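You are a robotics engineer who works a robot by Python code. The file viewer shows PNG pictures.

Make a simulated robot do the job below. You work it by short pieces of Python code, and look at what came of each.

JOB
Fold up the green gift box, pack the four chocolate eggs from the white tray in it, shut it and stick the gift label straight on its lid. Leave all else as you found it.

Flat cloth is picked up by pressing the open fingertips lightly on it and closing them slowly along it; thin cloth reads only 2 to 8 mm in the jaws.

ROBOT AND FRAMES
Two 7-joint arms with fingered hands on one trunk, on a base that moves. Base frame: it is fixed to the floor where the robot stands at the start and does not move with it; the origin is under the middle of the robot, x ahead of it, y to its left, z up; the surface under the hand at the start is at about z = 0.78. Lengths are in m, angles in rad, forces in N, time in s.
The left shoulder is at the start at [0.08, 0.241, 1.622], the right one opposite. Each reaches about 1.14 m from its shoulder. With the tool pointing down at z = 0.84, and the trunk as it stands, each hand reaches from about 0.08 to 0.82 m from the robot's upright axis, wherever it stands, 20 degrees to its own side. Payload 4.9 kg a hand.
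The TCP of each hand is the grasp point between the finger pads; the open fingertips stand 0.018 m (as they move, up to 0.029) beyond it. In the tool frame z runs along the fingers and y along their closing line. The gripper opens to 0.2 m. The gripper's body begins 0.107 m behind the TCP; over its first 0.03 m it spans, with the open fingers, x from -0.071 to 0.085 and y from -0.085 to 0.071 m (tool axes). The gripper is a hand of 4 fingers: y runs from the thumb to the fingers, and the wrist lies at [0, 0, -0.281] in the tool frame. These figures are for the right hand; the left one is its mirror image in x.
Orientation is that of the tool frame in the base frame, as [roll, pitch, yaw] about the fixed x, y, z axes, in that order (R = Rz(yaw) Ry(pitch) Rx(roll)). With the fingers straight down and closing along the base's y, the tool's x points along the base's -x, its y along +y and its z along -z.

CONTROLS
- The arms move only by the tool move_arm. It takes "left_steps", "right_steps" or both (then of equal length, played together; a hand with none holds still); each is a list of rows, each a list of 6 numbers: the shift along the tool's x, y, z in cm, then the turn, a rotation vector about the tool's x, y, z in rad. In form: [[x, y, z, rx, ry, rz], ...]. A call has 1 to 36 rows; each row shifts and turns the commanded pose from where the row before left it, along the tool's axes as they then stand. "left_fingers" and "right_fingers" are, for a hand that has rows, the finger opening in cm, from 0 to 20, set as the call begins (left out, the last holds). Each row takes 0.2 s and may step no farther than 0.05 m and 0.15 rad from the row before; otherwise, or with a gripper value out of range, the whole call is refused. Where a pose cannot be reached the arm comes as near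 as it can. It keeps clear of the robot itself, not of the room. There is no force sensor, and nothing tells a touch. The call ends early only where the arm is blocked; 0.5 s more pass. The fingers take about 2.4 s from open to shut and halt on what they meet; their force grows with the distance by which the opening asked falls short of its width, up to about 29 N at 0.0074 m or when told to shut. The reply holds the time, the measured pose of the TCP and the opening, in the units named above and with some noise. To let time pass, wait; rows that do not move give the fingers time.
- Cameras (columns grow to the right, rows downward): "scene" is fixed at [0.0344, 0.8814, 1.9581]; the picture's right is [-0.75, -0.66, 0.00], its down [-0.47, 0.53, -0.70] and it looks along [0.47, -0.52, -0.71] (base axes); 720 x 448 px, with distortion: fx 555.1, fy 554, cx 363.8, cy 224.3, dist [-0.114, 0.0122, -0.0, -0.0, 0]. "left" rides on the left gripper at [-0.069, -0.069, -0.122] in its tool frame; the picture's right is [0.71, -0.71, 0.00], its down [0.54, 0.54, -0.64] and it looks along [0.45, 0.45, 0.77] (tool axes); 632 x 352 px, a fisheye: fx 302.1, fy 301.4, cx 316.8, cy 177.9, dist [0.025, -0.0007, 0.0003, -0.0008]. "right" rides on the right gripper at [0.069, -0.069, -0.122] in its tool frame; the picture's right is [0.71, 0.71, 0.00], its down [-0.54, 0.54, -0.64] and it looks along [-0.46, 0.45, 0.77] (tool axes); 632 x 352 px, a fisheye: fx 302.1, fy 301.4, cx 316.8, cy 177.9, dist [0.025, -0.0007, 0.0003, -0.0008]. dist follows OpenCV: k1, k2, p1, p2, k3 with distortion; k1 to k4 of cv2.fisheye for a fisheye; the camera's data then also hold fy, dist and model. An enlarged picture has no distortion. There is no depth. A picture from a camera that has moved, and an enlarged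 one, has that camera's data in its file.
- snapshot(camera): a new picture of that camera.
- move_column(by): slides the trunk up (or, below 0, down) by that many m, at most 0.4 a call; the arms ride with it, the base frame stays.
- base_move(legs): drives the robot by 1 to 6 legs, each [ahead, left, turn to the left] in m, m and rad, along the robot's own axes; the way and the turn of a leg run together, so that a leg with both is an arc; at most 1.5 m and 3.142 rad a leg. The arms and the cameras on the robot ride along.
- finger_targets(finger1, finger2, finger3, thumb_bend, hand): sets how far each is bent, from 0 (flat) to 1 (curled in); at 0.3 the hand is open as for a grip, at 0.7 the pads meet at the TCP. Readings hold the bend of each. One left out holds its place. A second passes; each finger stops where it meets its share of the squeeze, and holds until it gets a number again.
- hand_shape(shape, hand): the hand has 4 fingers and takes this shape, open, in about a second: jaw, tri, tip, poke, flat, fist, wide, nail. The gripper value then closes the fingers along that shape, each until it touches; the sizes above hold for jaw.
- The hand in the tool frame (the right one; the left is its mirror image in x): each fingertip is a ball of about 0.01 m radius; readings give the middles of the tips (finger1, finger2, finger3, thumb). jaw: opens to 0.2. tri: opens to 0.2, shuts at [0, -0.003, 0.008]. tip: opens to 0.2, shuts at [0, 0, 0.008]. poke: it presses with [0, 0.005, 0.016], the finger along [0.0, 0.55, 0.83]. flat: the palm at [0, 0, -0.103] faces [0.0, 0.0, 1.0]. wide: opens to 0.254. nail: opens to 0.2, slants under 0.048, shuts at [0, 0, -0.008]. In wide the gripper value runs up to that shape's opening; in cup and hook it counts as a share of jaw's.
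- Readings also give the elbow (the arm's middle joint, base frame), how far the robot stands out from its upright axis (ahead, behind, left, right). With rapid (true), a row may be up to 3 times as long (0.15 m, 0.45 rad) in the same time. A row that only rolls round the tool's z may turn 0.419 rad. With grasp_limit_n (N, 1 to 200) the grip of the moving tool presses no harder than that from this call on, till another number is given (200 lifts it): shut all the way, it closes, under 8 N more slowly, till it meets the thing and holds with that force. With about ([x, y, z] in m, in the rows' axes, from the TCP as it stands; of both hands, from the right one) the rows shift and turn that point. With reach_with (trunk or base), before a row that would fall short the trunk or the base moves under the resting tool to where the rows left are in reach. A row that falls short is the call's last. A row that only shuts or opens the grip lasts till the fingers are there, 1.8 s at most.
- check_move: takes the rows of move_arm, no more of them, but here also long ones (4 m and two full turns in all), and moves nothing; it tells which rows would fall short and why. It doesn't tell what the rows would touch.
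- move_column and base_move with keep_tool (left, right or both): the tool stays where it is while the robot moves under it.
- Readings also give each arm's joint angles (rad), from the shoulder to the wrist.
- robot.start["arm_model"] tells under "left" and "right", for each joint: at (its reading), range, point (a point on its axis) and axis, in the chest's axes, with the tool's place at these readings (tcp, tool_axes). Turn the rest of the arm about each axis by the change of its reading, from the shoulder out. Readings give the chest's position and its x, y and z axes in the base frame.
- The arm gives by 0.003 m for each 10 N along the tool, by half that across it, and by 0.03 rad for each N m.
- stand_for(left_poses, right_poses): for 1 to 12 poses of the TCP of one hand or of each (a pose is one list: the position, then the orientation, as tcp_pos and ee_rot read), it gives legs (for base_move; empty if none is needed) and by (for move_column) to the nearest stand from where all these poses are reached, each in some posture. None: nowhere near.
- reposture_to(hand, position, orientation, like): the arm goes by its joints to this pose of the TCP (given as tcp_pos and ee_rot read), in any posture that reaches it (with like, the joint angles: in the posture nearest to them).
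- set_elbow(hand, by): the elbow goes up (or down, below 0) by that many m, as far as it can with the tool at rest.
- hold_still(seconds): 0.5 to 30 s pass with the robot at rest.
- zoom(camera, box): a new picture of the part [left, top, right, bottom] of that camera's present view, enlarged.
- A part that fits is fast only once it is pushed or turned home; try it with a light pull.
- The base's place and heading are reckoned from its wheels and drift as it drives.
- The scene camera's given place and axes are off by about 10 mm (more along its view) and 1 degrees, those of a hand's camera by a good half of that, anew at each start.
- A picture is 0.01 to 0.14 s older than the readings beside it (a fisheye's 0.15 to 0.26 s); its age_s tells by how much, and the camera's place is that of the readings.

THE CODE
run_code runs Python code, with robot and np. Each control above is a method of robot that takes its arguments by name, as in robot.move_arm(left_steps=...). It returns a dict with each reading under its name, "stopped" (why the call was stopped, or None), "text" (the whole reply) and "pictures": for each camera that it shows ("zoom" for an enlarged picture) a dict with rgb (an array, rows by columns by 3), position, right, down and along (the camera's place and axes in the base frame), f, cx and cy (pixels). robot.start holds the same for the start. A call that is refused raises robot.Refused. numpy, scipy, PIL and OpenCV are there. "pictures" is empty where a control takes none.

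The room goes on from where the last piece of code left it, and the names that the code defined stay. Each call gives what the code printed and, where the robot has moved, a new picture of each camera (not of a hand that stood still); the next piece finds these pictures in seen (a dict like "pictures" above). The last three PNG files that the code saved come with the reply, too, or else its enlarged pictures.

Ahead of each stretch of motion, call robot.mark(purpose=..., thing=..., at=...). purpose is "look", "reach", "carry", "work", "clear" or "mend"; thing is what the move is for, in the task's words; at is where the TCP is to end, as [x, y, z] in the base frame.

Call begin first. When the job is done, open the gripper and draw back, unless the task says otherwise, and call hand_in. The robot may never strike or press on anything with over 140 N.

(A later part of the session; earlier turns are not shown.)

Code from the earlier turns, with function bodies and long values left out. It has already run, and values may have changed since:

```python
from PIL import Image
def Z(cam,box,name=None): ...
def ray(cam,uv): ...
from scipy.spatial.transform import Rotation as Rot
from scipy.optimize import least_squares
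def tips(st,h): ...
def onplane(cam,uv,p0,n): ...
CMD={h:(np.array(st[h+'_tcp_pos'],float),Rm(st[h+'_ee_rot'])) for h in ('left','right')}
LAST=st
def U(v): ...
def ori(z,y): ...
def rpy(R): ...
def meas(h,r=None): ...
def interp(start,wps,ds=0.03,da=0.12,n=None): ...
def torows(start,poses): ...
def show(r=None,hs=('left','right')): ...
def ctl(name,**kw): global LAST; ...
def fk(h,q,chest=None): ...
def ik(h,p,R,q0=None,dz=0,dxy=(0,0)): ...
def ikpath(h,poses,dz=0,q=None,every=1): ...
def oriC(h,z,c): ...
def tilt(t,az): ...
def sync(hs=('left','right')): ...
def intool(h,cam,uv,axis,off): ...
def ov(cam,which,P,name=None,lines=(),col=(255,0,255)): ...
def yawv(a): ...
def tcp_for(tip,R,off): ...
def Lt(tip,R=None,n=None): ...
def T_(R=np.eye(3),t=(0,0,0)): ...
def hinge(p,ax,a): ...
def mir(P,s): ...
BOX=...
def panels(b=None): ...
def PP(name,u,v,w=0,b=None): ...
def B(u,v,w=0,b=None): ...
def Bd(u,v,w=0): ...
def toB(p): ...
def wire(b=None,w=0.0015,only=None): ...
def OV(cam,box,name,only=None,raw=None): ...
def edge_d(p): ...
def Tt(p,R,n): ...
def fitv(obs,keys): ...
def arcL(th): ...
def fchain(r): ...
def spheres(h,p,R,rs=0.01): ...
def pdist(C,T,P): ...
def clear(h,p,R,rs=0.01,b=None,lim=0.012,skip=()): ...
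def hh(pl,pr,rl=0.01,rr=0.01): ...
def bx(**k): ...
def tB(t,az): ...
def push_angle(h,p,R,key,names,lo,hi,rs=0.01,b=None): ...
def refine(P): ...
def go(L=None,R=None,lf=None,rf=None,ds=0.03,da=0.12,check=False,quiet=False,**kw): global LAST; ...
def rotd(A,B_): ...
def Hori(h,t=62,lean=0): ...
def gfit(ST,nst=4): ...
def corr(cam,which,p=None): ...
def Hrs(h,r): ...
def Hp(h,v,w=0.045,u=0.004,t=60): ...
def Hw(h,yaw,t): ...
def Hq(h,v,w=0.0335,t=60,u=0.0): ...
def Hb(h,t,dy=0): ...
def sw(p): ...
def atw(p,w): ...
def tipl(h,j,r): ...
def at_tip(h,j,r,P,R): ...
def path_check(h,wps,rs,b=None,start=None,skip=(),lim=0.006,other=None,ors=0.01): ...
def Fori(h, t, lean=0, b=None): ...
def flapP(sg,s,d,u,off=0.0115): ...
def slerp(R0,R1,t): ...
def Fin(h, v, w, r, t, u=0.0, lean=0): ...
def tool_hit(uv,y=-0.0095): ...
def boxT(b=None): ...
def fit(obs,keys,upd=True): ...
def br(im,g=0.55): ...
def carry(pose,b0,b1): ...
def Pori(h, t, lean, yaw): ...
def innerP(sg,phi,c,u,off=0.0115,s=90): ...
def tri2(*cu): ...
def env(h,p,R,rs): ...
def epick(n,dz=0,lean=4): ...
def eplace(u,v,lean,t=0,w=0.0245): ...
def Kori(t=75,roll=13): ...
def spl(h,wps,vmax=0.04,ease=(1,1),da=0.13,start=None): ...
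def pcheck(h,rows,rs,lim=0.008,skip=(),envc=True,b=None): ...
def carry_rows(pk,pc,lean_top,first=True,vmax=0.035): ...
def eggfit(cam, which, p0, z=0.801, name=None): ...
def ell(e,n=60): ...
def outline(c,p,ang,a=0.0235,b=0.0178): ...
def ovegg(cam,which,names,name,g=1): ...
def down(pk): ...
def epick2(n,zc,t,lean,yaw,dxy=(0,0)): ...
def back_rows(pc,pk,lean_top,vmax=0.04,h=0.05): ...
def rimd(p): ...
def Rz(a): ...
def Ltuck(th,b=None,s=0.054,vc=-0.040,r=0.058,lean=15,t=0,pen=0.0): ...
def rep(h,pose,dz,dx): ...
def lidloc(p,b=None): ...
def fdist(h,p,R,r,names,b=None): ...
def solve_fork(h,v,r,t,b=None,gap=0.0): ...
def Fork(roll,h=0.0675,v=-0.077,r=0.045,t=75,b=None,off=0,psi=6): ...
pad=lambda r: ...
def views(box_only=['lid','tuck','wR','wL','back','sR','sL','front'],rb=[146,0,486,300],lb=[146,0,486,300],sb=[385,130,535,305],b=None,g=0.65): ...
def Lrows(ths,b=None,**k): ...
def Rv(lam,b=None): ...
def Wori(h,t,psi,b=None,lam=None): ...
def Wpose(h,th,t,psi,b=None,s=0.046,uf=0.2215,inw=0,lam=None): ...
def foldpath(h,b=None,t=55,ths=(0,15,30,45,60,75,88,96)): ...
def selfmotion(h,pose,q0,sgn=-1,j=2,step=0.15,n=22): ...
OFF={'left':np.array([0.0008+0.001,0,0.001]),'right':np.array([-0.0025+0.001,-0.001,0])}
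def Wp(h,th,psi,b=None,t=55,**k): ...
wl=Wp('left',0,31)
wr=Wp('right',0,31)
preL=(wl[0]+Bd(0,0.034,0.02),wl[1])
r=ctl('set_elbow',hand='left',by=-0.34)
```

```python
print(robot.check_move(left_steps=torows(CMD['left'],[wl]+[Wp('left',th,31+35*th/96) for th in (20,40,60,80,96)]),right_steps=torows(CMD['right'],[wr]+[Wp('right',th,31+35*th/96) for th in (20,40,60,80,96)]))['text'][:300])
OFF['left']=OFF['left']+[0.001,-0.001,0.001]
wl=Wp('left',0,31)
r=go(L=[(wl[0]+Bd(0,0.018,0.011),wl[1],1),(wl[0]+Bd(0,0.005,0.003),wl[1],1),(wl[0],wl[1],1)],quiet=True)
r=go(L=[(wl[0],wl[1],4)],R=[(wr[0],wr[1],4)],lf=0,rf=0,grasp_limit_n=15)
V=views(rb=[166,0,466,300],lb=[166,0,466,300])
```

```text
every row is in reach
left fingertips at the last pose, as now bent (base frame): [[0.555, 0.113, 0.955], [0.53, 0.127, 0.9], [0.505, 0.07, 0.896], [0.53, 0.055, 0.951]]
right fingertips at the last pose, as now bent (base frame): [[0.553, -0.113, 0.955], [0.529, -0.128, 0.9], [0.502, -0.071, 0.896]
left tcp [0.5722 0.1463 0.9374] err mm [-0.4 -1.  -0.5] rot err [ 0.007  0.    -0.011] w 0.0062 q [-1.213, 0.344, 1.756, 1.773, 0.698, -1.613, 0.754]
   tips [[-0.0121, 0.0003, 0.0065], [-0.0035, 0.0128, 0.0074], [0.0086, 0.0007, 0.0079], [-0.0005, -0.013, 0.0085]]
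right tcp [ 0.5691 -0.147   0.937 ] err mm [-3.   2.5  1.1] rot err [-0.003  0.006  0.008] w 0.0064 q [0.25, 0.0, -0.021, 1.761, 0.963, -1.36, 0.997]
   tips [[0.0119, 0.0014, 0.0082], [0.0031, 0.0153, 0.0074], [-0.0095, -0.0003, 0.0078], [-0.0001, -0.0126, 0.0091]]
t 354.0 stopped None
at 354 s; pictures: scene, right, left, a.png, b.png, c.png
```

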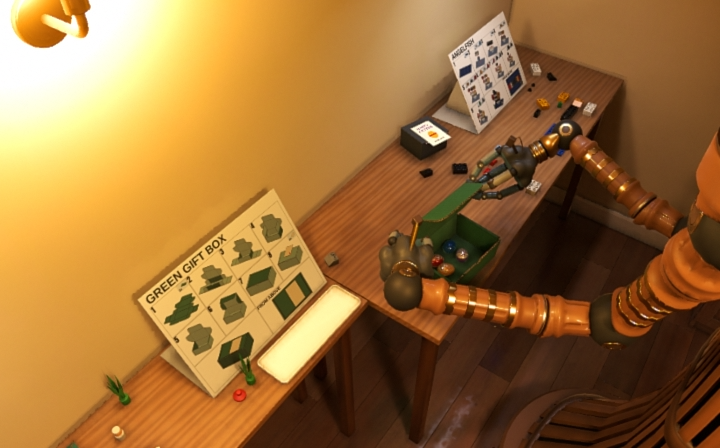

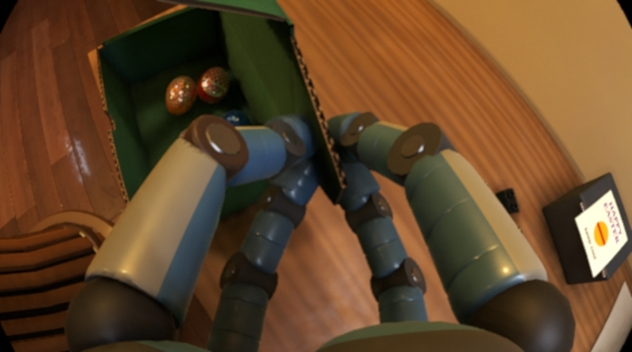

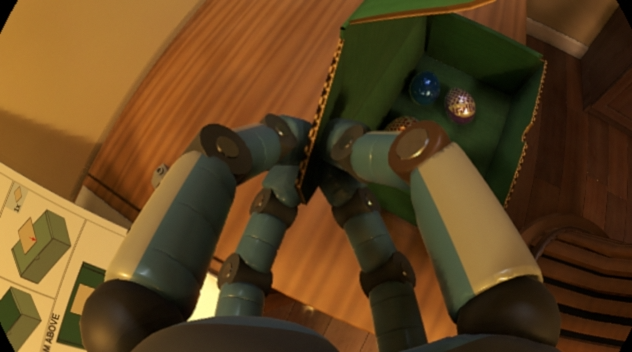

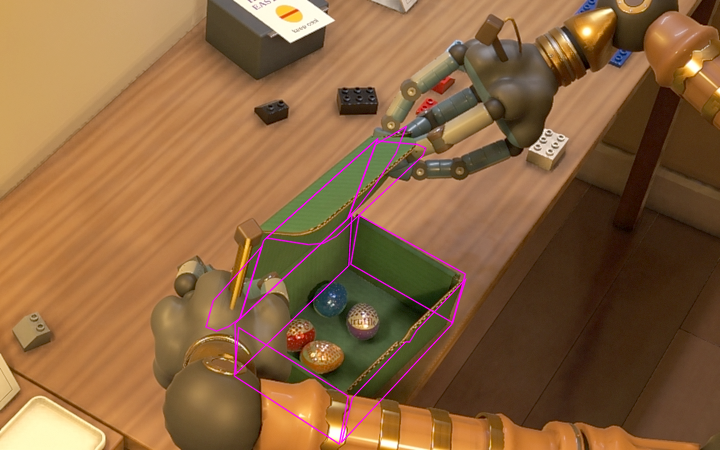

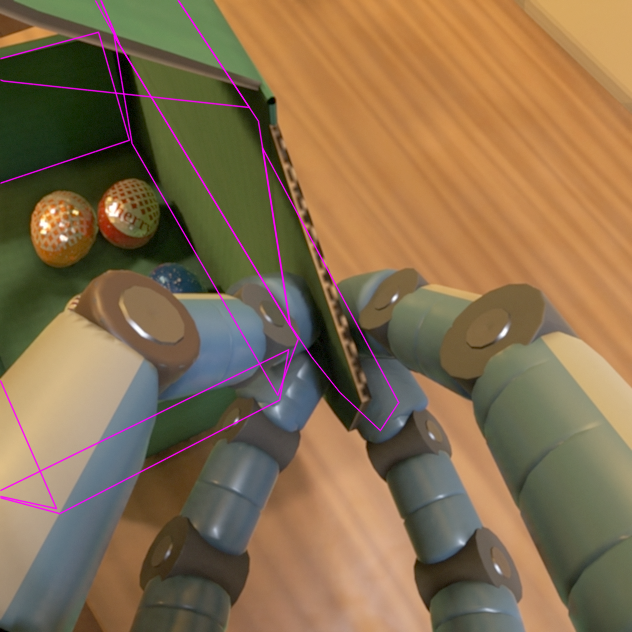

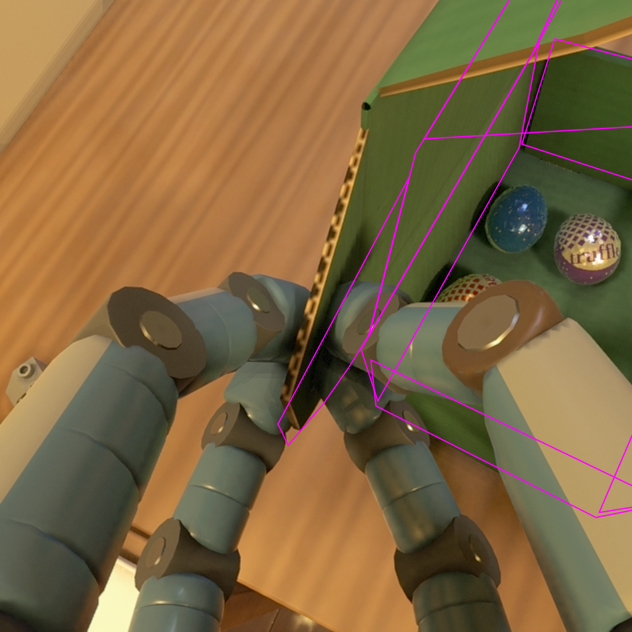

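```python
def foldrows(h,ths,lids):
    out=[]
    for th,ld in zip(ths,lids):
        psi=np.interp(th,[12,30,50,75,96],[31,46,59,68,71]); inw=np.interp(th,[12,20,45,96],[0.001,0.003,0.003,0.001])
        q=Wp(h,th,psi,dict(BOX,lid=ld),inw=inw,lam=np.interp(th,[12,96],[8.5,4])); out.append((q[0],q[1],1))
    return out
ths=[16,22,30,38,46,53,56]; lids=[7,8,8.5,8.5,8.5,8.5,8.5]
rl,rr=foldrows('left',ths,lids),foldrows('right',ths,lids)
print([np.round(toB(w[0])*1000).tolist() for w in [CMD['left']]+rl])
e=foldrows('left',[96],[8.5])[0]; e2=foldrows('right',[96],[8.5])[0]
print(clear('left',e[0],e[1],0.013,dict(BOX,lid=8.5,wL=96,wR=96),0.025),hh(e[:2],e2[:2],0.013,0.013))
robot.mark(purpose='work',thing='wings of the gift box lid',at=e[0].round(3).tolist())
r=go(L=rl,R=rr)
V=views(b=dict(BOX,lid=8.5,wL=56,wR=56),rb=[166,0,466,300],lb=[166,0,466,300])
```

```text
[[63.0, 147.0, 159.0], [58.0, 143.0, 160.0], [52.0, 141.0, 159.0], [45.0, 137.0, 159.0], [40.0, 133.0, 158.0], [35.0, 129.0, 158.0], [31.0, 124.0, 158.0], [29.0, 122.0, 158.0]]
{'lid': (21, 'f1.2'), 'tuck': (21, 'f4.0'), 'wL': (-9, 'f1.2')} (104, 'f4.0', 'f4.0')
left tcp [0.5351 0.122  0.9348] err mm [-4.5  0.1 -1.4] rot err [ 0.007 -0.002 -0.002] w 0.0068 q [-1.573, 0.764, 2.283, 2.018, 0.506, -1.26, 0.784]
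   tips [[-0.0118, 0.0003, 0.0067], [-0.0006, 0.0134, 0.0075], [0.0099, -0.0018, 0.0073], [0.0008, -0.0123, 0.0075]]
right tcp [ 0.5359 -0.124   0.9339] err mm [-2.5  1.  -0.3] rot err [-0.005  0.007  0.003] w 0.0072 q [0.229, -0.284, -0.187, 2.014, 0.579, -0.862, 1.555]
   tips [[0.0101, 0.0029, 0.0072], [0.0002, 0.0144, 0.0061], [-0.0104, -0.001, 0.0079], [0.0004, -0.012, 0.0086]]
t 356.0 stopped None
at 356 s; pictures: scene, right, left, a.png, b.png, c.png
```

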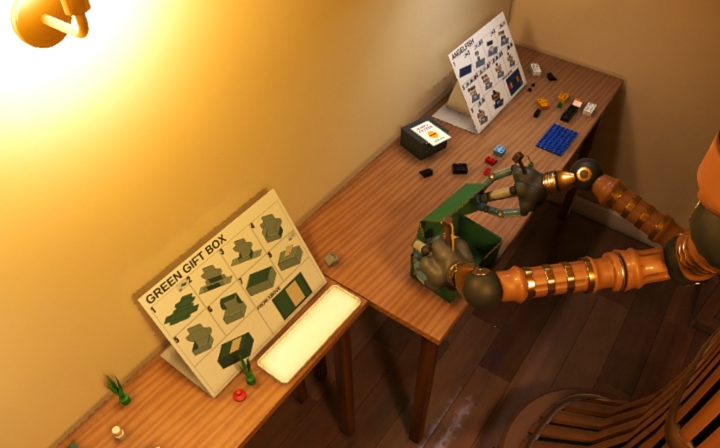

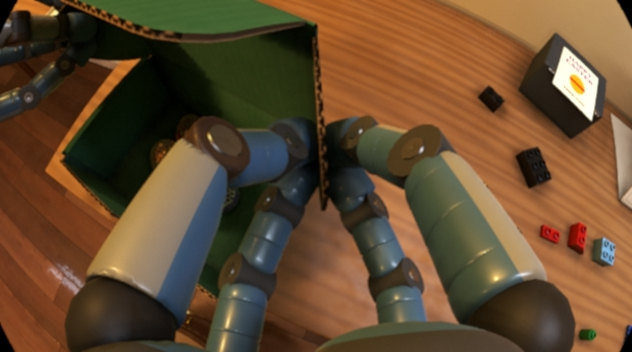

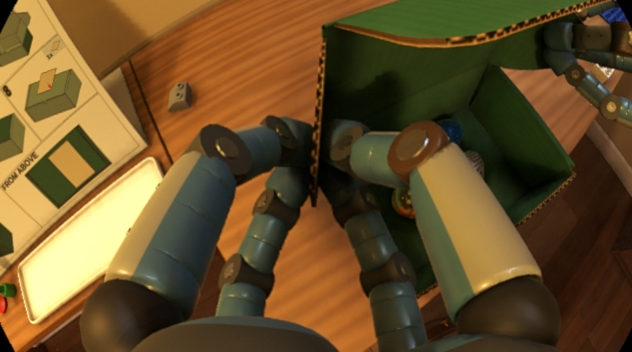

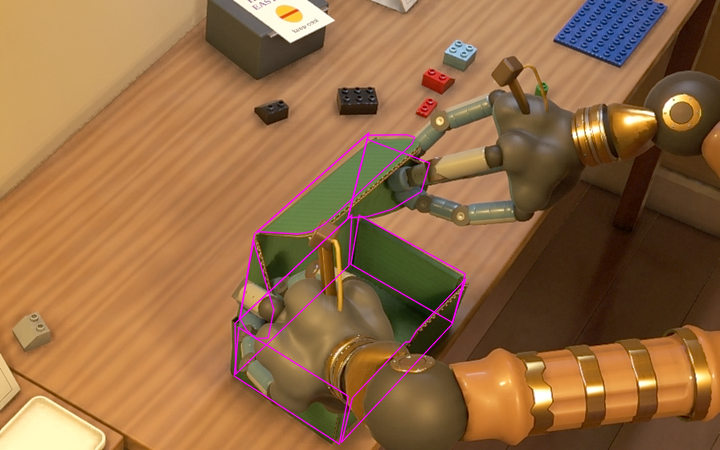

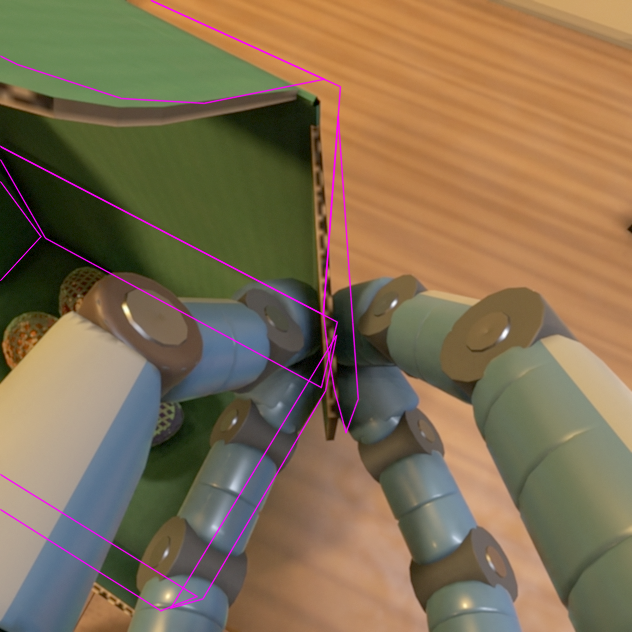

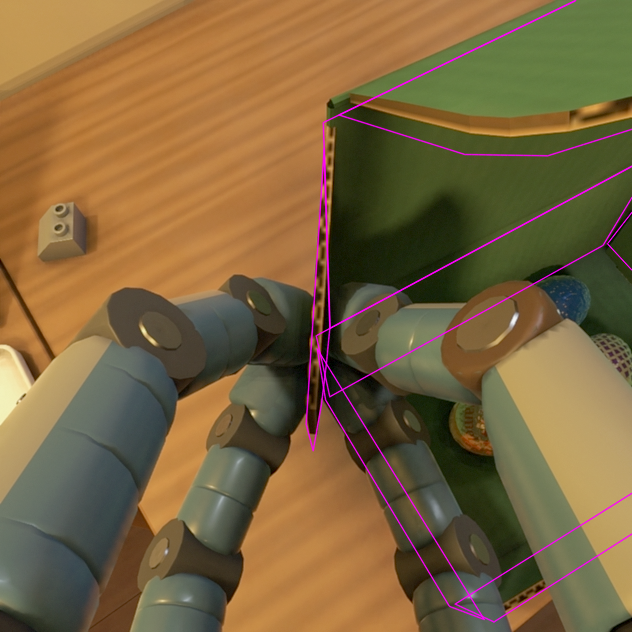

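```python
print(LAST['left_elbow'],LAST['right_elbow'])
def FP(h,th,ld,psi,t,lam,inw=0.001):
    return Wp(h,th,psi,dict(BOX,lid=ld),t=t,inw=inw,lam=lam)
for ld in (8.5,22,35,40):
  for psi,t,lam in ((62,55,4),(62,62,8),(70,62,12),(62,62,16),(70,68,12)):
    q=FP('left',95,ld,psi,t,lam); b_=dict(BOX,lid=ld,wL=95,wR=95)
    print(ld,(psi,t,lam),np.round(toB(q[0]),3),clear('left',q[0],q[1],0.013,b_,0.016,('wL',)),'open',clear('left',q[0],q[1],0.028,b_,0.012,('wL',)))
```

```text
[0.0183, -0.0503, 1.1497] [-0.0961, -0.2145, 1.0498]
8.5 (62, 55, 4) [0.022 0.094 0.157] {} open {'lid': (11, 'f1.2')}
8.5 (62, 62, 8) [0.021 0.094 0.156] {} open {}
8.5 (70, 62, 12) [0.021 0.094 0.156] {} open {}
8.5 (62, 62, 16) [0.021 0.094 0.155] {} open {}
8.5 (70, 68, 12) [0.021 0.094 0.155] {} open {}
22 (62, 55, 4) [0.006 0.094 0.144] {'tuck': (6, 'f4.0')} open {'lid': (7, 'f1.2'), 'tuck': (3, 'f4.0')}
22 (62, 62, 8) [0.005 0.094 0.142] {} open {'lid': (10, 'f1.2')}
22 (70, 62, 12) [0.005 0.094 0.142] {} open {}
22 (62, 62, 16) [0.005 0.094 0.142] {} open {'lid': (12, 'f1.2')}
22 (70, 68, 12) [0.005 0.094 0.141] {} open {}
35 (62, 55, 4) [-0.006  0.094  0.127] {'lid': (16, 'f1.1'), 'tuck': (-13, 'f4.0')} open {'lid': (6, 'f1.2'), 'tuck': (-12, 'f4.0')}
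35 (62, 62, 8) [-0.006  0.094  0.126] {'front': (15, 'f3.0'), 'tuck': (2, 'f4.0')} open {'front': (11, 'f3.0'), 'lid': (7, 'f1.2'), 'tuck': (-1, 'f4.0')}
35 (70, 62, 12) [-0.007  0.094  0.126] {'front': (10, 'f3.0'), 'tuck': (6, 'f4.0')} open {'front': (5, 'f3.0'), 'lid': (10, 'f1.2'), 'tuck': (3, 'f4.0')}
35 (62, 62, 16) [-0.007  0.094  0.125] {'front': (5, 'f3.0'), 'tuck': (13, 'f4.0'), 'eFL': (12, 'f3.0'), 'sL': (11, 'f3.0'), 'aL': (7, 'f3.0'), 'bL': (7, 'f3.0')} open {'front': (0, 'f3.0'), 'lid': (9, 'f1.2'), 'tuck': (10, 'f4.0'), 'eFL': (11, 'f3.0'), 'sL': (11, 'f3.0'), 'aL': (7, 'f3.0'), 'bL': (7, 'f3.0')}
35 (70, 68, 12) [-0.007  0.094  0.125] {'front': (4, 'f3.0'), 'tuck': (13, 'f4.0'), 'aL': (13, 'f3.0'), 'bL': (13, 'f3.0')} open {'front': (-1, 'f3.0'), 'lid': (12, 'f1.2'), 'tuck': (10, 'f4.0')}
40 (62, 55, 4) [-0.009  0.094  0.12 ] {'lid': (14, 'f1.1'), 'tuck': (-12, 'f4.0'), 'aL': (16, 'f2.2'), 'bL': (16, 'f2.2')} open {'lid': (5, 'f1.2'), 'tuck': (-13, 'f4.0'), 'sL': (8, 'f2.2'), 'aL': (8, 'f2.2'), 'bL': (10, 'f2.2')}
40 (62, 62, 8) [-0.01   0.094  0.119] {'front': (9, 'f3.0'), 'tuck': (-4, 'f4.0'), 'eFL': (16, 'f3.0'), 'sL': (14, 'f3.0'), 'aL': (11, 'f3.1'), 'bL': (11, 'f3.1')} open {'front': (4, 'f3.1'), 'lid': (7, 'f1.2'), 'tuck': (-7, 'f4.0'), 'sL': (7, 'f2.2'), 'aL': (7, 'f2.2'), 'bL': (9, 'f3.1')}
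40 (70, 62, 12) [-0.01   0.094  0.119] {'front': (4, 'f3.0'), 'tuck': (-1, 'f4.0'), 'sL': (13, 'f2.1'), 'aL': (13, 'f2.1'), 'bL': (13, 'f3.1')} open {'front': (0, 'f3.0'), 'lid': (10, 'f1.2'), 'tuck': (-3, 'f4.0'), 'sL': (7, 'f2.2'), 'aL': (7, 'f2.2'), 'bL': (9, 'f2.2')}
40 (62, 62, 16) [-0.01   0.094  0.118] {'front': (-2, 'f3.0'), 'tuck': (6, 'f4.0'), 'eFL': (7, 'f3.0'), 'sL': (7, 'f3.0'), 'aL': (4, 'f3.0'), 'bL': (4, 'f3.0')} open {'front': (-5, 'f3.0'), 'lid': (8, 'f1.2'), 'tuck': (3, 'f4.0'), 'eFL': (7, 'f3.0'), 'sL': (8, 'f2.2'), 'aL': (4, 'f3.1'), 'bL': (4, 'f3.1')}
40 (70, 68, 12) [-0.01   0.094  0.118] {'front': (-3, 'f3.0'), 'tuck': (7, 'f4.0'), 'eFL': (15, 'f3.0'), 'sL': (11, 'f2.1'), 'aL': (10, 'f3.1'), 'bL': (10, 'f3.1')} open {'front': (-7, 'f3.0'), 'lid': (11, 'f1.2'), 'tuck': (3, 'f4.0'), 'sL': (6, 'f2.2'), 'aL': (6, 'f2.2'), 'bL': (8, 'f2.2')}
at 356 s; pictures: none, as the robot has not moved
```

```python
path=[(62,8.5,61.5,55,6),(70,8.5,62,56,6),(79,8.5,62,57,6),(87,8.5,62,58,6),(93,8.5,62,59,6),(95,9,62,59,6),(96,14,62,60,7),(96,21,62,61,9),(96,27,62,62,10.5),(96,32,62,62,12),(96,33.5,62,62,12)]
OFF['left']=OFF['left']+[0.002,0,0.0005]
RW={h:[(*FP(h,*p),1) for p in path] for h in ('left','right')}
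print([np.round(toB(w[0])*1000).tolist() for w in [CMD['left']]+RW['left']])
print(robot.check_move(left_steps=torows(CMD['left'],[w[:2] for w in RW['left']]),right_steps=torows(CMD['right'],[w[:2] for w in RW['right']]))['text'][:400])
q=None
for w in RW['left'][::2]:
    q,e1,e2,el=ik('left',w[0],w[1],q); print(np.round(q,2),round(e1,4),np.round(el,3))
```

```text
[[29.0, 122.0, 158.0], [29.0, 120.0, 158.0], [26.0, 114.0, 158.0], [24.0, 107.0, 158.0], [23.0, 101.0, 157.0], [23.0, 96.0, 157.0], [23.0, 94.0, 157.0], [17.0, 93.0, 152.0], [9.0, 94.0, 144.0], [2.0, 94.0, 137.0], [-2.0, 94.0, 130.0], [-3.0, 94.0, 128.0]]
every row is in reach
left fingertips at the last pose, as now bent (base frame): [[0.518, 0.096, 0.912], [0.516, 0.1, 0.896], [0.507, 0.084, 0.897], [0.51, 0.08, 0.911]]
right fingertips at the last pose, as now bent (base frame): [[0.513, -0.099, 0.91], [0.509, -0.104, 0.895], [0.503, -0.087, 0.896], [0.506, -0.082, 0.91]]
[-1.56  0.77  2.26  2.    0.49 -1.25  0.8 ] 0.0 [ 0.02  -0.051  1.152]
[-1.59  0.79  2.3   2.    0.54 -1.22  0.76] 0.0 [ 0.011 -0.058  1.158]
[-1.61  0.8   2.31  1.98  0.59 -1.19  0.72] 0.0 [ 0.005 -0.061  1.16 ]
[-1.63  0.8   2.35  1.97  0.65 -1.18  0.67] 0.0 [-0.002 -0.061  1.159]
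[-1.66  0.79  2.44  1.91  0.83 -1.17  0.52] 0.0 [-0.014 -0.055  1.153]
[-1.67  0.78  2.46  1.88  0.88 -1.16  0.47] 0.0 [-0.018 -0.052  1.151]
at 356 s; pictures: scene
```

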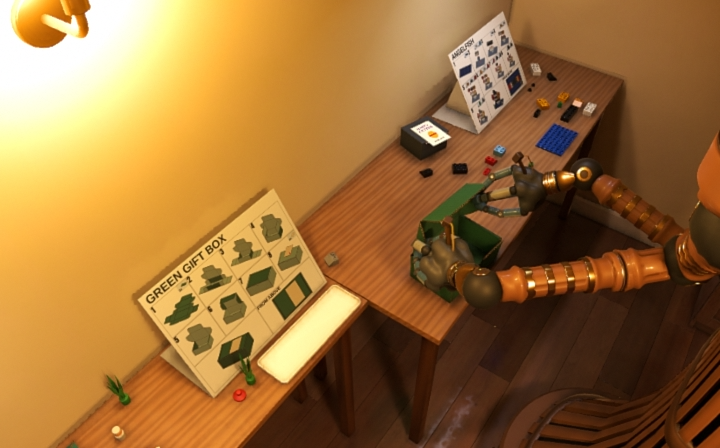

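```python
r=go(L=RW['left'][:6],R=RW['right'][:6]); print(LAST['left_elbow'])
V=views(b=dict(BOX,lid=9,wL=95,wR=95),rb=[106,20,426,340],lb=[206,20,526,340],g=0.55)
```

```text
left tcp [0.5315 0.0998 0.9344] err mm [-1.9  6.2 -1. ] rot err [ 0.016 -0.003  0.021] w 0.0068 q [-1.618, 0.819, 2.339, 2.002, 0.592, -1.18, 0.703]
   tips [[-0.0126, 0.0062, 0.007], [0.0003, 0.0134, 0.0073], [0.0117, -0.0032, 0.0091], [0.0008, -0.0123, 0.0075]]
right tcp [ 0.5282 -0.1016  0.9345] err mm [-1.3 -4.6  1.6] rot err [-0.009 -0.002 -0.016] w 0.0068 q [0.216, -0.335, -0.222, 2.004, 0.595, -0.717, 1.538]
   tips [[0.0112, 0.0074, 0.0079], [-0.0019, 0.0136, 0.0063], [-0.0104, -0.0024, 0.0084], [0.0004, -0.012, 0.0086]]
t 357.7 stopped None
[-0.0004, -0.0677, 1.1657]
at 358 s; pictures: scene, right, left, a.png, b.png, c.png
```

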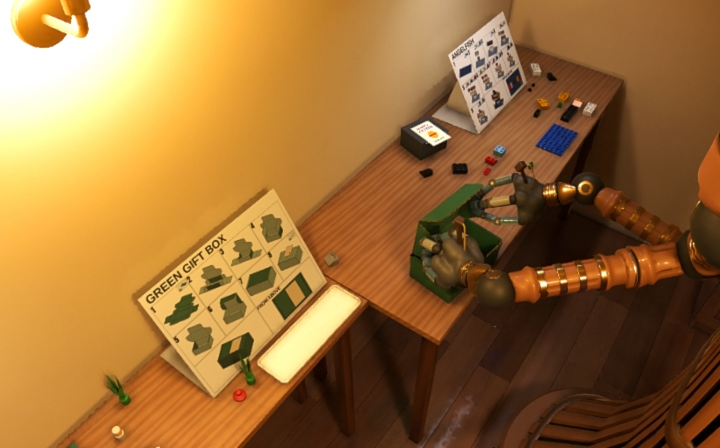

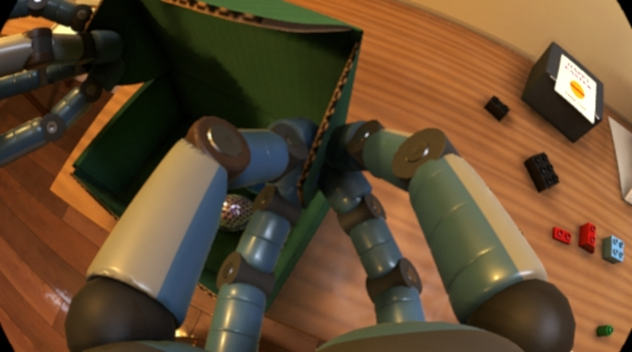

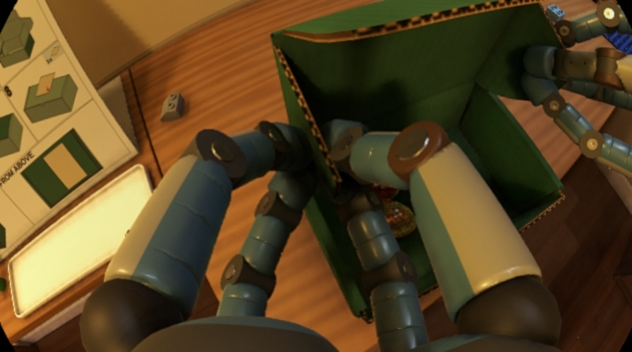

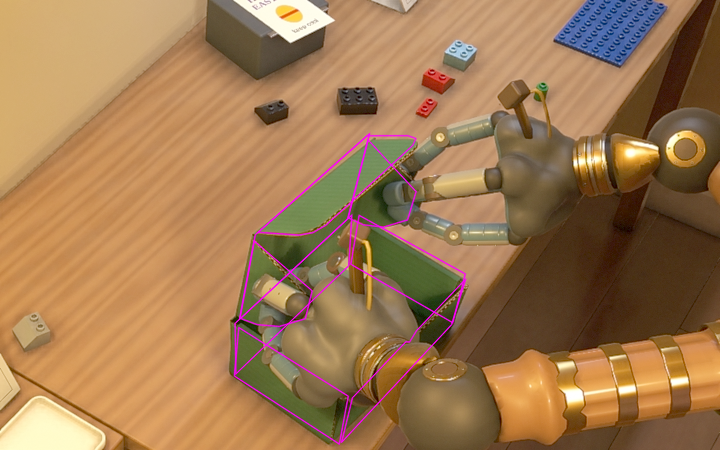

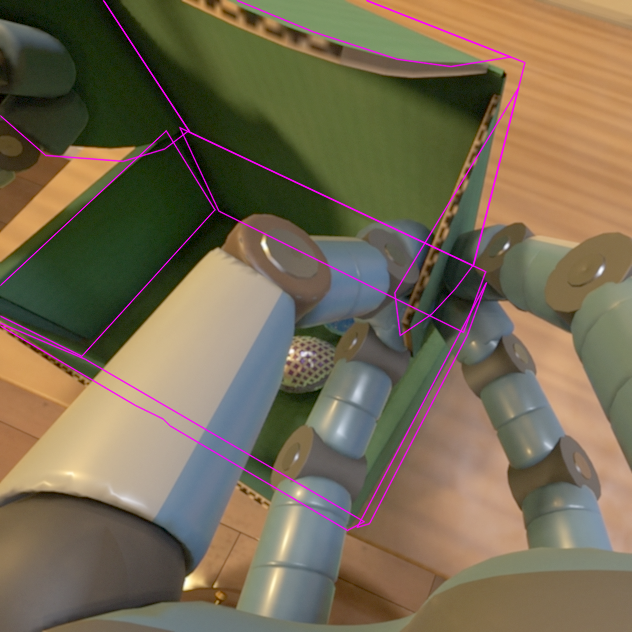

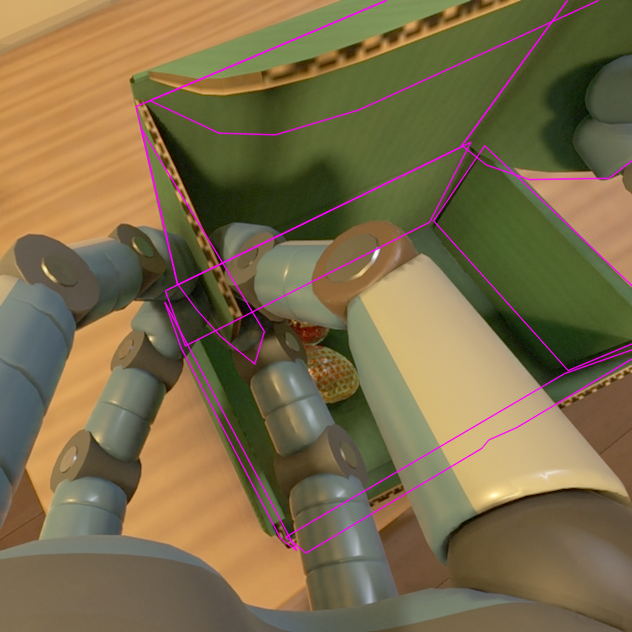

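```python
S_,R_,L_=V['scene'],V['right'],V['left']
obs=[('scene',S_,(229.5,375),'base',(.0695,.110,-.0015)),('scene',S_,(334,442),'base',(-.0695,.110,-.0015)),
     ('left',L_,(434,222),'base',(.066,-.1003,.0015)),('left',L_,(566,372),'base',(-.066,-.1003,.0015)),
     ('right',R_,(217,210),'base',(.066,.1003,.0015))]
fit(obs[:2],['x','y','yaw'],upd=False)
for h in ('left','right'): print(h,np.round([toB(t) for t in tips(LAST,h)],4).tolist())
print(tri2((corr(R_,'right'),(499,97)),(corr(S_,'scene'),(374,143))))
path=[(99,9,67,59,6),(102,9.5,71,59,6),(102,14,71,60,7),(102,21,70,61,9),(102,27,69,62,10),(101,31,68,62,11),(101,32.5,68,62,11)]
RW={h:[(*FP(h,*p),1) for p in path] for h in ('left','right')}
print([np.round(toB(w[0])*1000).tolist() for w in [CMD['left']]+RW['left']])
print(robot.check_move(left_steps=torows(CMD['left'],[w[:2] for w in RW['left']]),right_steps=torows(CMD['right'],[w[:2] for w in RW['right']]))['text'][:100])
e=RW['left'][-1]; print(clear('left',e[0]+Bd(0,0.004),e[1],0.013,dict(BOX,lid=32.5,wL=96),0.02),hh(e[:2],RW['right'][-1][:2],0.028,0.028))
```

```text
{'x': 0.5168, 'y': -0.0015, 'yaw': 0.5961} res mm [[-1.6, -1.8], [1.6, 1.4]]
left [[0.0343, 0.1085, 0.1578], [0.0275, 0.1083, 0.1446], [0.0215, 0.0891, 0.1459], [0.0259, 0.0873, 0.1593]]
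right [[0.0285, -0.1089, 0.1557], [0.02, -0.1085, 0.1439], [0.0158, -0.091, 0.1467], [0.0216, -0.0882, 0.1597]]
(array([ 0.5698, -0.0949,  0.9797]), [0.0, 0.0])
[[23.0, 94.0, 157.0], [23.0, 91.0, 157.0], [23.0, 88.0, 156.0], [17.0, 88.0, 152.0], [9.0, 88.0, 144.0], [3.0, 88.0, 137.0], [-1.0, 89.0, 132.0], [-2.0, 89.0, 130.0]]
every row is in reach
left fingertips at the last pose, as now bent (base frame): [[0.519, 0.097, 0.
{'front': (16, 'f3.0'), 'lid': (17, 'f1.2'), 'tuck': (7, 'f4.0'), 'wL': (-10, 'f1.2'), 'aL': (20, 'f3.0'), 'bL': (20, 'f3.0')} (94, 'f4.0', 'f4.0')
at 358 s; pictures: scene
```

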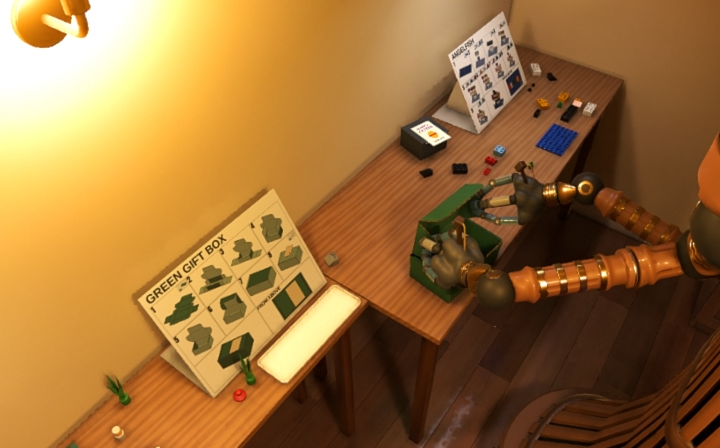

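```python
r=go(L=RW['left'][:2],R=RW['right'][:2],quiet=True)
vv=[np.mean([toB(t) for t in tips(LAST,h)],0) for h in ('left','right')]; print(np.round(vv,4))
if max(abs(vv[0][1]),abs(vv[1][1]))<0.0948 and not r['stopped']:
    r=go(L=RW['left'][2:],R=RW['right'][2:])
    print(np.round([np.mean([toB(t) for t in tips(LAST,h)],0) for h in ('left','right')],4))
V=views(b=dict(BOX,lid=32.5,wL=96,wR=96),rb=[106,20,426,340],lb=[206,20,526,340],g=0.55)
```

```text
[[ 0.0283  0.0902  0.1509]
 [ 0.0183 -0.0932  0.1508]]
left tcp [0.5063 0.0944 0.9091] err mm [-2.3  6.4  0.8] rot err [ 0.006 -0.011  0.02 ] w 0.0067 q [-1.609, 0.897, 2.505, 1.904, 0.89, -1.119, 0.393]
   tips [[-0.0124, 0.0067, 0.0072], [0.0003, 0.0134, 0.0088], [0.0114, -0.0019, 0.0085], [-0.0002, -0.011, 0.0077]]
right tcp [ 0.5014 -0.0956  0.9099] err mm [-3.1 -3.6  4.1] rot err [-0.004 -0.008 -0.019] w 0.0068 q [-0.049, -0.419, -0.096, 1.915, 0.675, -0.307, 1.518]
   tips [[0.0119, 0.0066, 0.0083], [0.0001, 0.0147, 0.0055], [-0.0104, -0.0024, 0.0084], [-0.0005, -0.0111, 0.0075]]
t 360.6 stopped None
[[ 0.0032  0.0944  0.1273]
 [-0.0047 -0.0939  0.1282]]
at 361 s; pictures: scene, right, left, a.png, b.png, c.png
```

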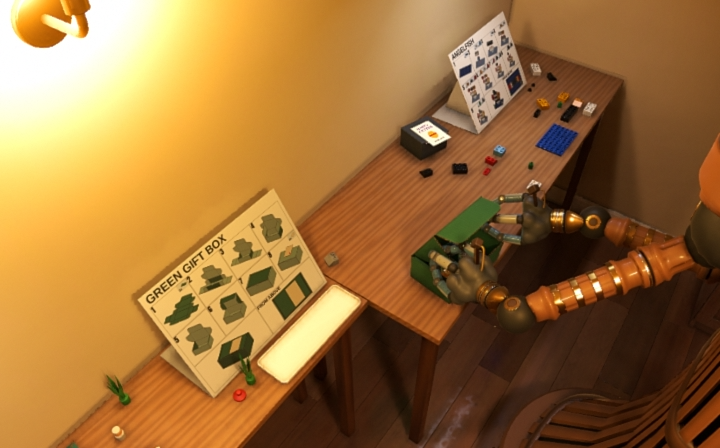

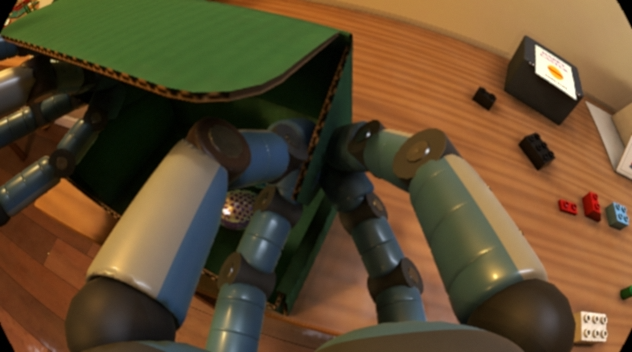

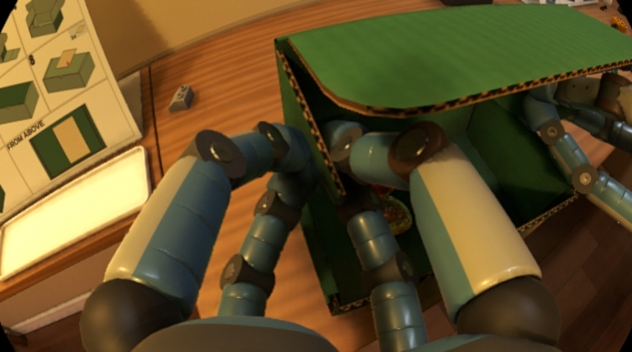

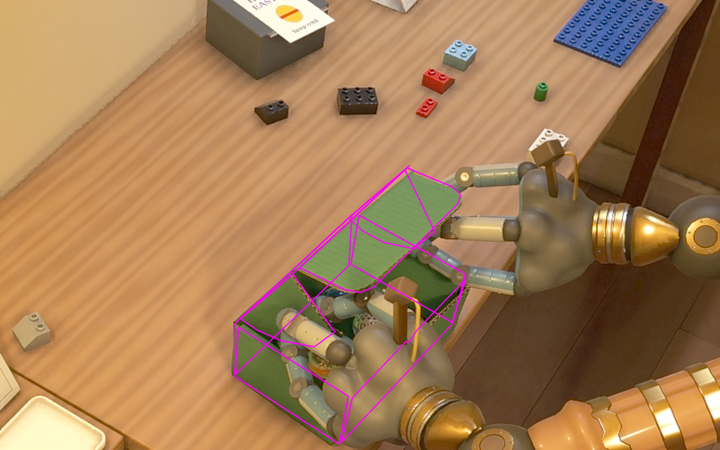

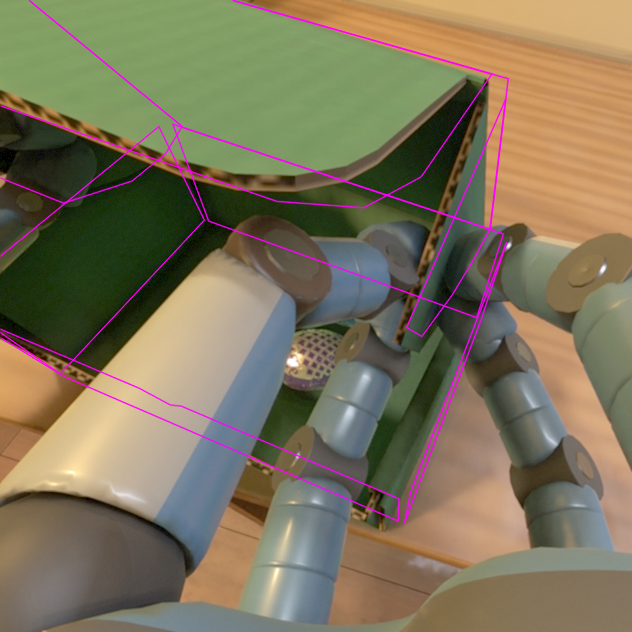

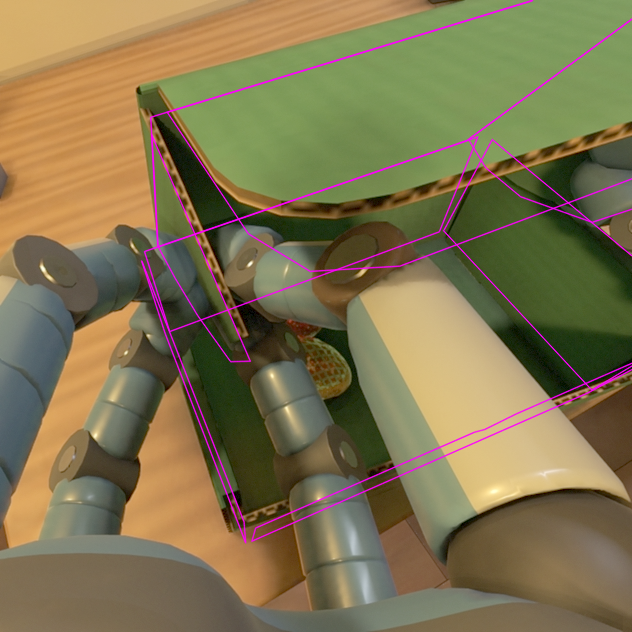

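```python
a=Z('scene',[405,235,455,285]); Image.fromarray(br(a['rgb'],0.5)).save('a.png')
a=Z('right',[30,40,190,200]); Image.fromarray(br(a['rgb'],0.4)).save('b.png')
a=Z('left',[440,60,600,220]); Image.fromarray(br(a['rgb'],0.4)).save('c.png')
```

```text
at 361 s; pictures: a.png, b.png, c.png
```

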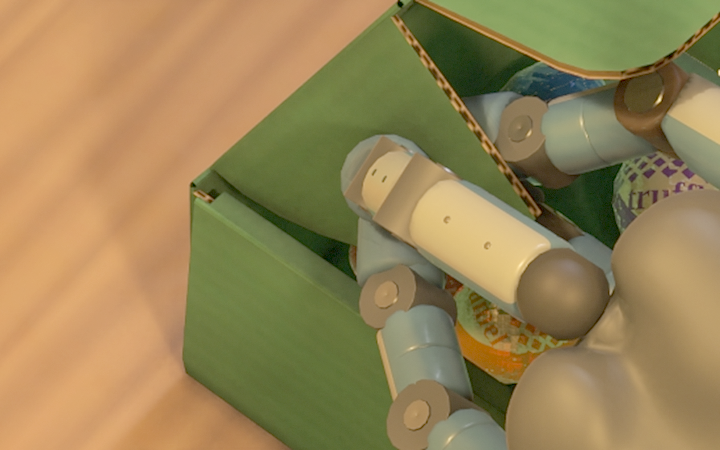

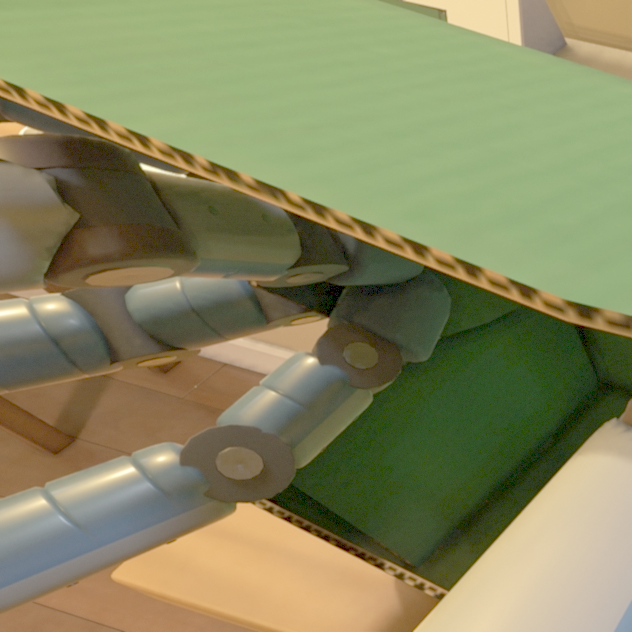

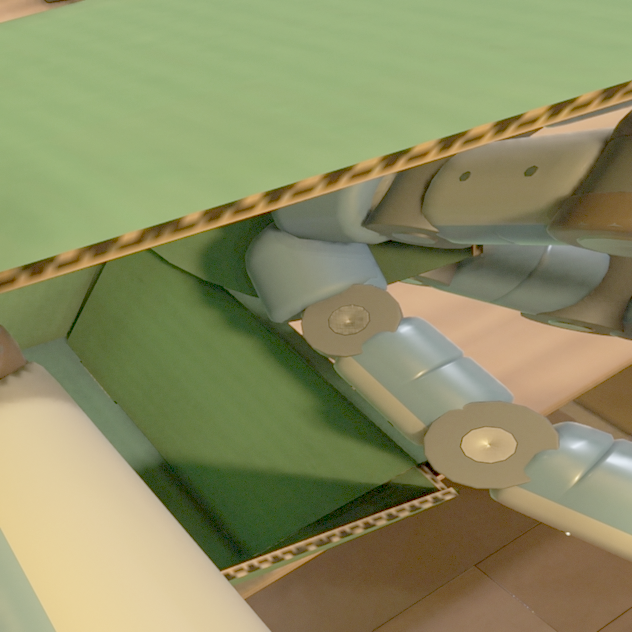

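```python
a=Z('scene',[405,235,455,285]); cs=corr(a,'scene')
BOX.update(lid=31,wL=95,wR=95,tuck=53)
S_=V['scene']
obs=[('scene',a,(185,372),'base',(.0695,.110,-.0015)),('scene',S_,(334,442),'base',(-.0695,.110,-.0015)),
     ('scene',a,(404,2),'lid',(.275,.0975,-.0015)),('scene',S_,(406,169),'lid',(.275,-.0975,-.0015)),
     ('right',V['right'],(487,79),'lid',(.275,-.0975,-.0015)),('left',V['left'],(138,90),'lid',(.275,.0975,-.0015))]
fit(obs,['x','y','yaw','lid'])
T=panels()['wL'][0]
def onpanel(c,uv,T,w=0):
    Ti=np.linalg.inv(T); o=(Ti@np.r_[c['position'],1])[:3]; d=Ti[:3,:3]@np.ravel(ray(c,np.array(uv,float))); return o+d*(w-o[2])/d[2]
for uv in [(216,171),(245,193),(285,220),(325,237),(355,245),(397,17),(538,213)]:
    q=onpanel(cs,uv,T,-0.0015); print(uv,np.round((q-[.145,.0975,0])*1000,1),np.round(toB((T@np.r_[q,1])[:3])*1000,1))
zz=dict(a); zz['rgb']=br(a['rgb'],0.5); ov(zz,'scene',[],'a.png',wire(BOX,-0.0015,['wL','aL','sL','lid']))
print([np.round(toB(t)*1000) for t in tips(LAST,'left')],[np.round(toB(t)*1000) for t in tips(LAST,'right')])
```

```text
{'x': 0.5135, 'y': 0.0019, 'yaw': -0.3365, 'lid': 33.5106} res mm [[-4.3, 0.3], [0.2, 5.1], [-1.2, -0.1], [2.3, -2.0], [3.1, -0.1], [0.1, 7.1]]
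(216, 171) [ 8.5  3.3 -1.5] [67.7 98.7 84. ]
(245, 193) [11.1 13.5 -1.5] [57.5 97.8 81.4]
(285, 220) [15.9 26.9 -1.5] [43.5 96.7 79.3]
(325, 237) [24.4 37.8 -1.5] [29.9 95.7 81.7]
(355, 245) [32.5 44.7 -1.5] [19.9 95.1 85.4]
(397, 17) [126.4   1.1  -1.5] [ 13.3  98.9 188.7]
(538, 213) [107.8  67.2  -1.5] [-35.6  93.1 140.9]
[array([  4., 102., 133.]), array([  1., 100., 120.]), array([ -5.,  82., 121.]), array([ -1.,  82., 135.])] [array([   2., -106.,  134.]), array([  -5., -107.,  121.]), array([ -9., -87., 123.]), array([ -6., -86., 136.])]
at 361 s; pictures: a.png
```

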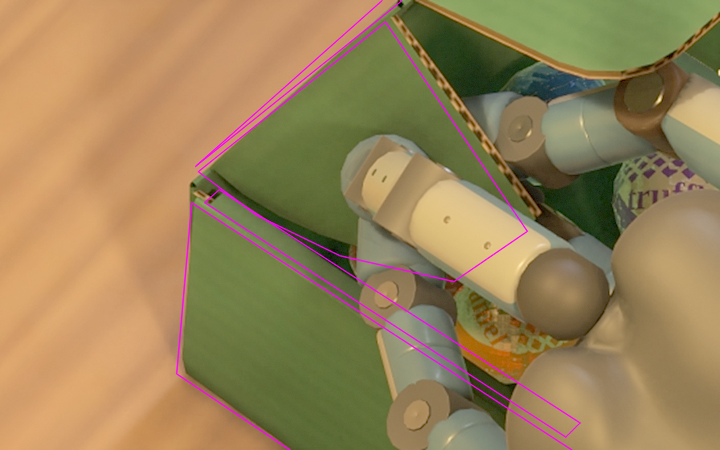

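```python
BOX.update(x=0.5135,y=0.0005,yaw=0.0,lid=32.5)
cur={h:meas(h) for h in ('left','right')}
def rot_about_hinge(P,dl):
    H=PP('lid',0.145,0,0); return H+Rv(dl)@(P-H)
def nextpose(h,dl,dlam,dpsi=0,src=None):
    p,R=(src or cur)[h]; P=p+R@[0,0,0.007]; s=1 if h=='left' else -1
    R2=Rz(s*dpsi)@Rv(dlam)@R; return (rot_about_hinge(P,dl)-R2@[0,0,0.007],R2)
for dl in (0,8,12,15):
    for dlam in (-6,-3,0,3):
        b_=dict(BOX,lid=32.5+dl)
        print(dl,dlam,*[clear(h,*nextpose(h,dl,dlam),0.013,b_,0.010,('wL','wR','lid')) for h in ('left','right')])
```

```text
0 -6 {'tuck': (4, 'f4.0')} {'tuck': (5, 'f4.0')}
0 -3 {'tuck': (8, 'f4.0')} {'tuck': (9, 'f4.0')}
0 0 {} {}
0 3 {} {}
8 -6 {'tuck': (-8, 'f4.0')} {'tuck': (-5, 'f4.0')}
8 -3 {'front': (10, 'f3.0'), 'tuck': (-4, 'f4.0')} {'tuck': (-1, 'f4.0')}
8 0 {'front': (6, 'f3.0'), 'tuck': (1, 'f4.0')} {'front': (8, 'f3.1'), 'tuck': (2, 'f4.0')}
8 3 {'front': (2, 'f3.0'), 'tuck': (5, 'f4.0')} {'front': (5, 'f3.0'), 'tuck': (6, 'f4.0'), 'aR': (9, 'f3.1'), 'bR': (9, 'f3.1')}
12 -6 {'front': (8, 'f3.1'), 'tuck': (-14, 'f4.0')} {'front': (8, 'f3.1'), 'tuck': (-9, 'f4.0')}
12 -3 {'front': (5, 'f3.1'), 'tuck': (-10, 'f4.0'), 'sL': (10, 'f2.1'), 'aL': (10, 'f2.1')} {'front': (5, 'f3.1'), 'tuck': (-6, 'f4.0'), 'aR': (10, 'f3.1'), 'bR': (10, 'f3.1')}
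12 0 {'front': (2, 'f3.0'), 'tuck': (-5, 'f4.0'), 'sL': (9, 'f2.1'), 'aL': (9, 'f2.1'), 'bL': (10, 'f3.1')} {'front': (2, 'f3.1'), 'tuck': (-3, 'f4.0'), 'sR': (10, 'f2.1'), 'aR': (8, 'f3.1'), 'bR': (8, 'f3.1')}
12 3 {'front': (-2, 'f3.0'), 'tuck': (0, 'f4.0'), 'sL': (8, 'f2.1'), 'aL': (8, 'f2.1'), 'bL': (8, 'f3.1')} {'front': (-1, 'f3.1'), 'tuck': (1, 'f4.0'), 'sR': (9, 'f2.1'), 'aR': (6, 'f3.1'), 'bR': (6, 'f3.1')}
15 -6 {'front': (3, 'f3.1'), 'tuck': (-12, 'f4.0'), 'sL': (6, 'f2.1'), 'aL': (6, 'f2.2'), 'bL': (6, 'f2.2')} {'front': (3, 'f3.1'), 'tuck': (-11, 'f4.0'), 'sR': (6, 'f2.2'), 'aR': (5, 'f2.2'), 'bR': (5, 'f2.2')}
15 -3 {'front': (0, 'f3.1'), 'tuck': (-14, 'f4.0'), 'sL': (5, 'f2.1'), 'aL': (5, 'f2.1'), 'bL': (6, 'f2.2')} {'front': (0, 'f3.1'), 'tuck': (-9, 'f4.0'), 'sR': (6, 'f2.2'), 'aR': (5, 'f2.2'), 'bR': (6, 'f2.2')}
15 0 {'front': (-2, 'f3.1'), 'tuck': (-10, 'f4.0'), 'sL': (5, 'f2.1'), 'aL': (5, 'f2.1'), 'bL': (6, 'f2.2')} {'front': (-3, 'f3.1'), 'tuck': (-6, 'f4.0'), 'sR': (5, 'f2.2'), 'aR': (5, 'f3.1'), 'bR': (5, 'f3.1')}
15 3 {'front': (-5, 'f3.1'), 'tuck': (-5, 'f4.0'), 'sL': (4, 'f2.1'), 'aL': (4, 'f2.1'), 'bL': (6, 'f2.2')} {'front': (-6, 'f3.1'), 'tuck': (-3, 'f4.0'), 'eFR': (9, 'f3.1'), 'sR': (5, 'f2.1'), 'aR': (4, 'f3.1'), 'bR': (4, 'f3.1')}
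at 361 s; pictures: none, as the robot has not moved
```

```python
src={h:CMD[h] for h in ('left','right')}
RW={h:[(*nextpose(h,dl,-2*dl/10.5,0,src),1) for dl in (3,7,9.5,10.5)] for h in src}
txt=robot.check_move(left_steps=torows(CMD['left'],[w[:2] for w in RW['left']]),right_steps=torows(CMD['right'],[w[:2] for w in RW['right']]))['text']; print(txt[:100])
if 'every row is in reach' in txt:
    r=go(L=RW['left'],R=RW['right'])
    BOX['lid']=43
    a=Z('scene',[405,240,455,290]); zz=dict(a); zz['rgb']=br(a['rgb'],0.5); ov(zz,'scene',[],'a.png',wire(BOX,-0.0015,['lid']))
    a2=Z('right',[30,60,190,220]); Image.fromarray(br(a2['rgb'],0.4)).save('b.png')
    a3=Z('left',[440,80,600,240]); Image.fromarray(br(a3['rgb'],0.4)).save('c.png')
```

```text
every row is in reach
left fingertips at the last pose, as now bent (base frame): [[0.512, 0.097, 0.
left tcp [0.4992 0.0933 0.8938] err mm [-1.6  5.3 -0.6] rot err [ 0.009 -0.014  0.014] w 0.0067 q [-1.609, 0.897, 2.517, 1.897, 0.864, -1.119, 0.403]
   tips [[-0.0124, 0.0067, 0.0072], [0.0011, 0.0132, 0.0077], [0.0114, -0.0019, 0.0085], [-0.0002, -0.011, 0.0077]]
right tcp [ 0.4942 -0.0959  0.8945] err mm [-3.1 -3.9  3.3] rot err [-0.005 -0.015 -0.018] w 0.0068 q [-0.042, -0.424, -0.099, 1.901, 0.672, -0.318, 1.524]
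   tips [[0.0119, 0.0066, 0.0083], [0.0001, 0.0147, 0.0055], [-0.0104, -0.0024, 0.0084], [-0.0005, -0.0111, 0.0075]]
t 361.7 stopped None
at 362 s; pictures: scene, right, left, a.png, b.png, c.png
```

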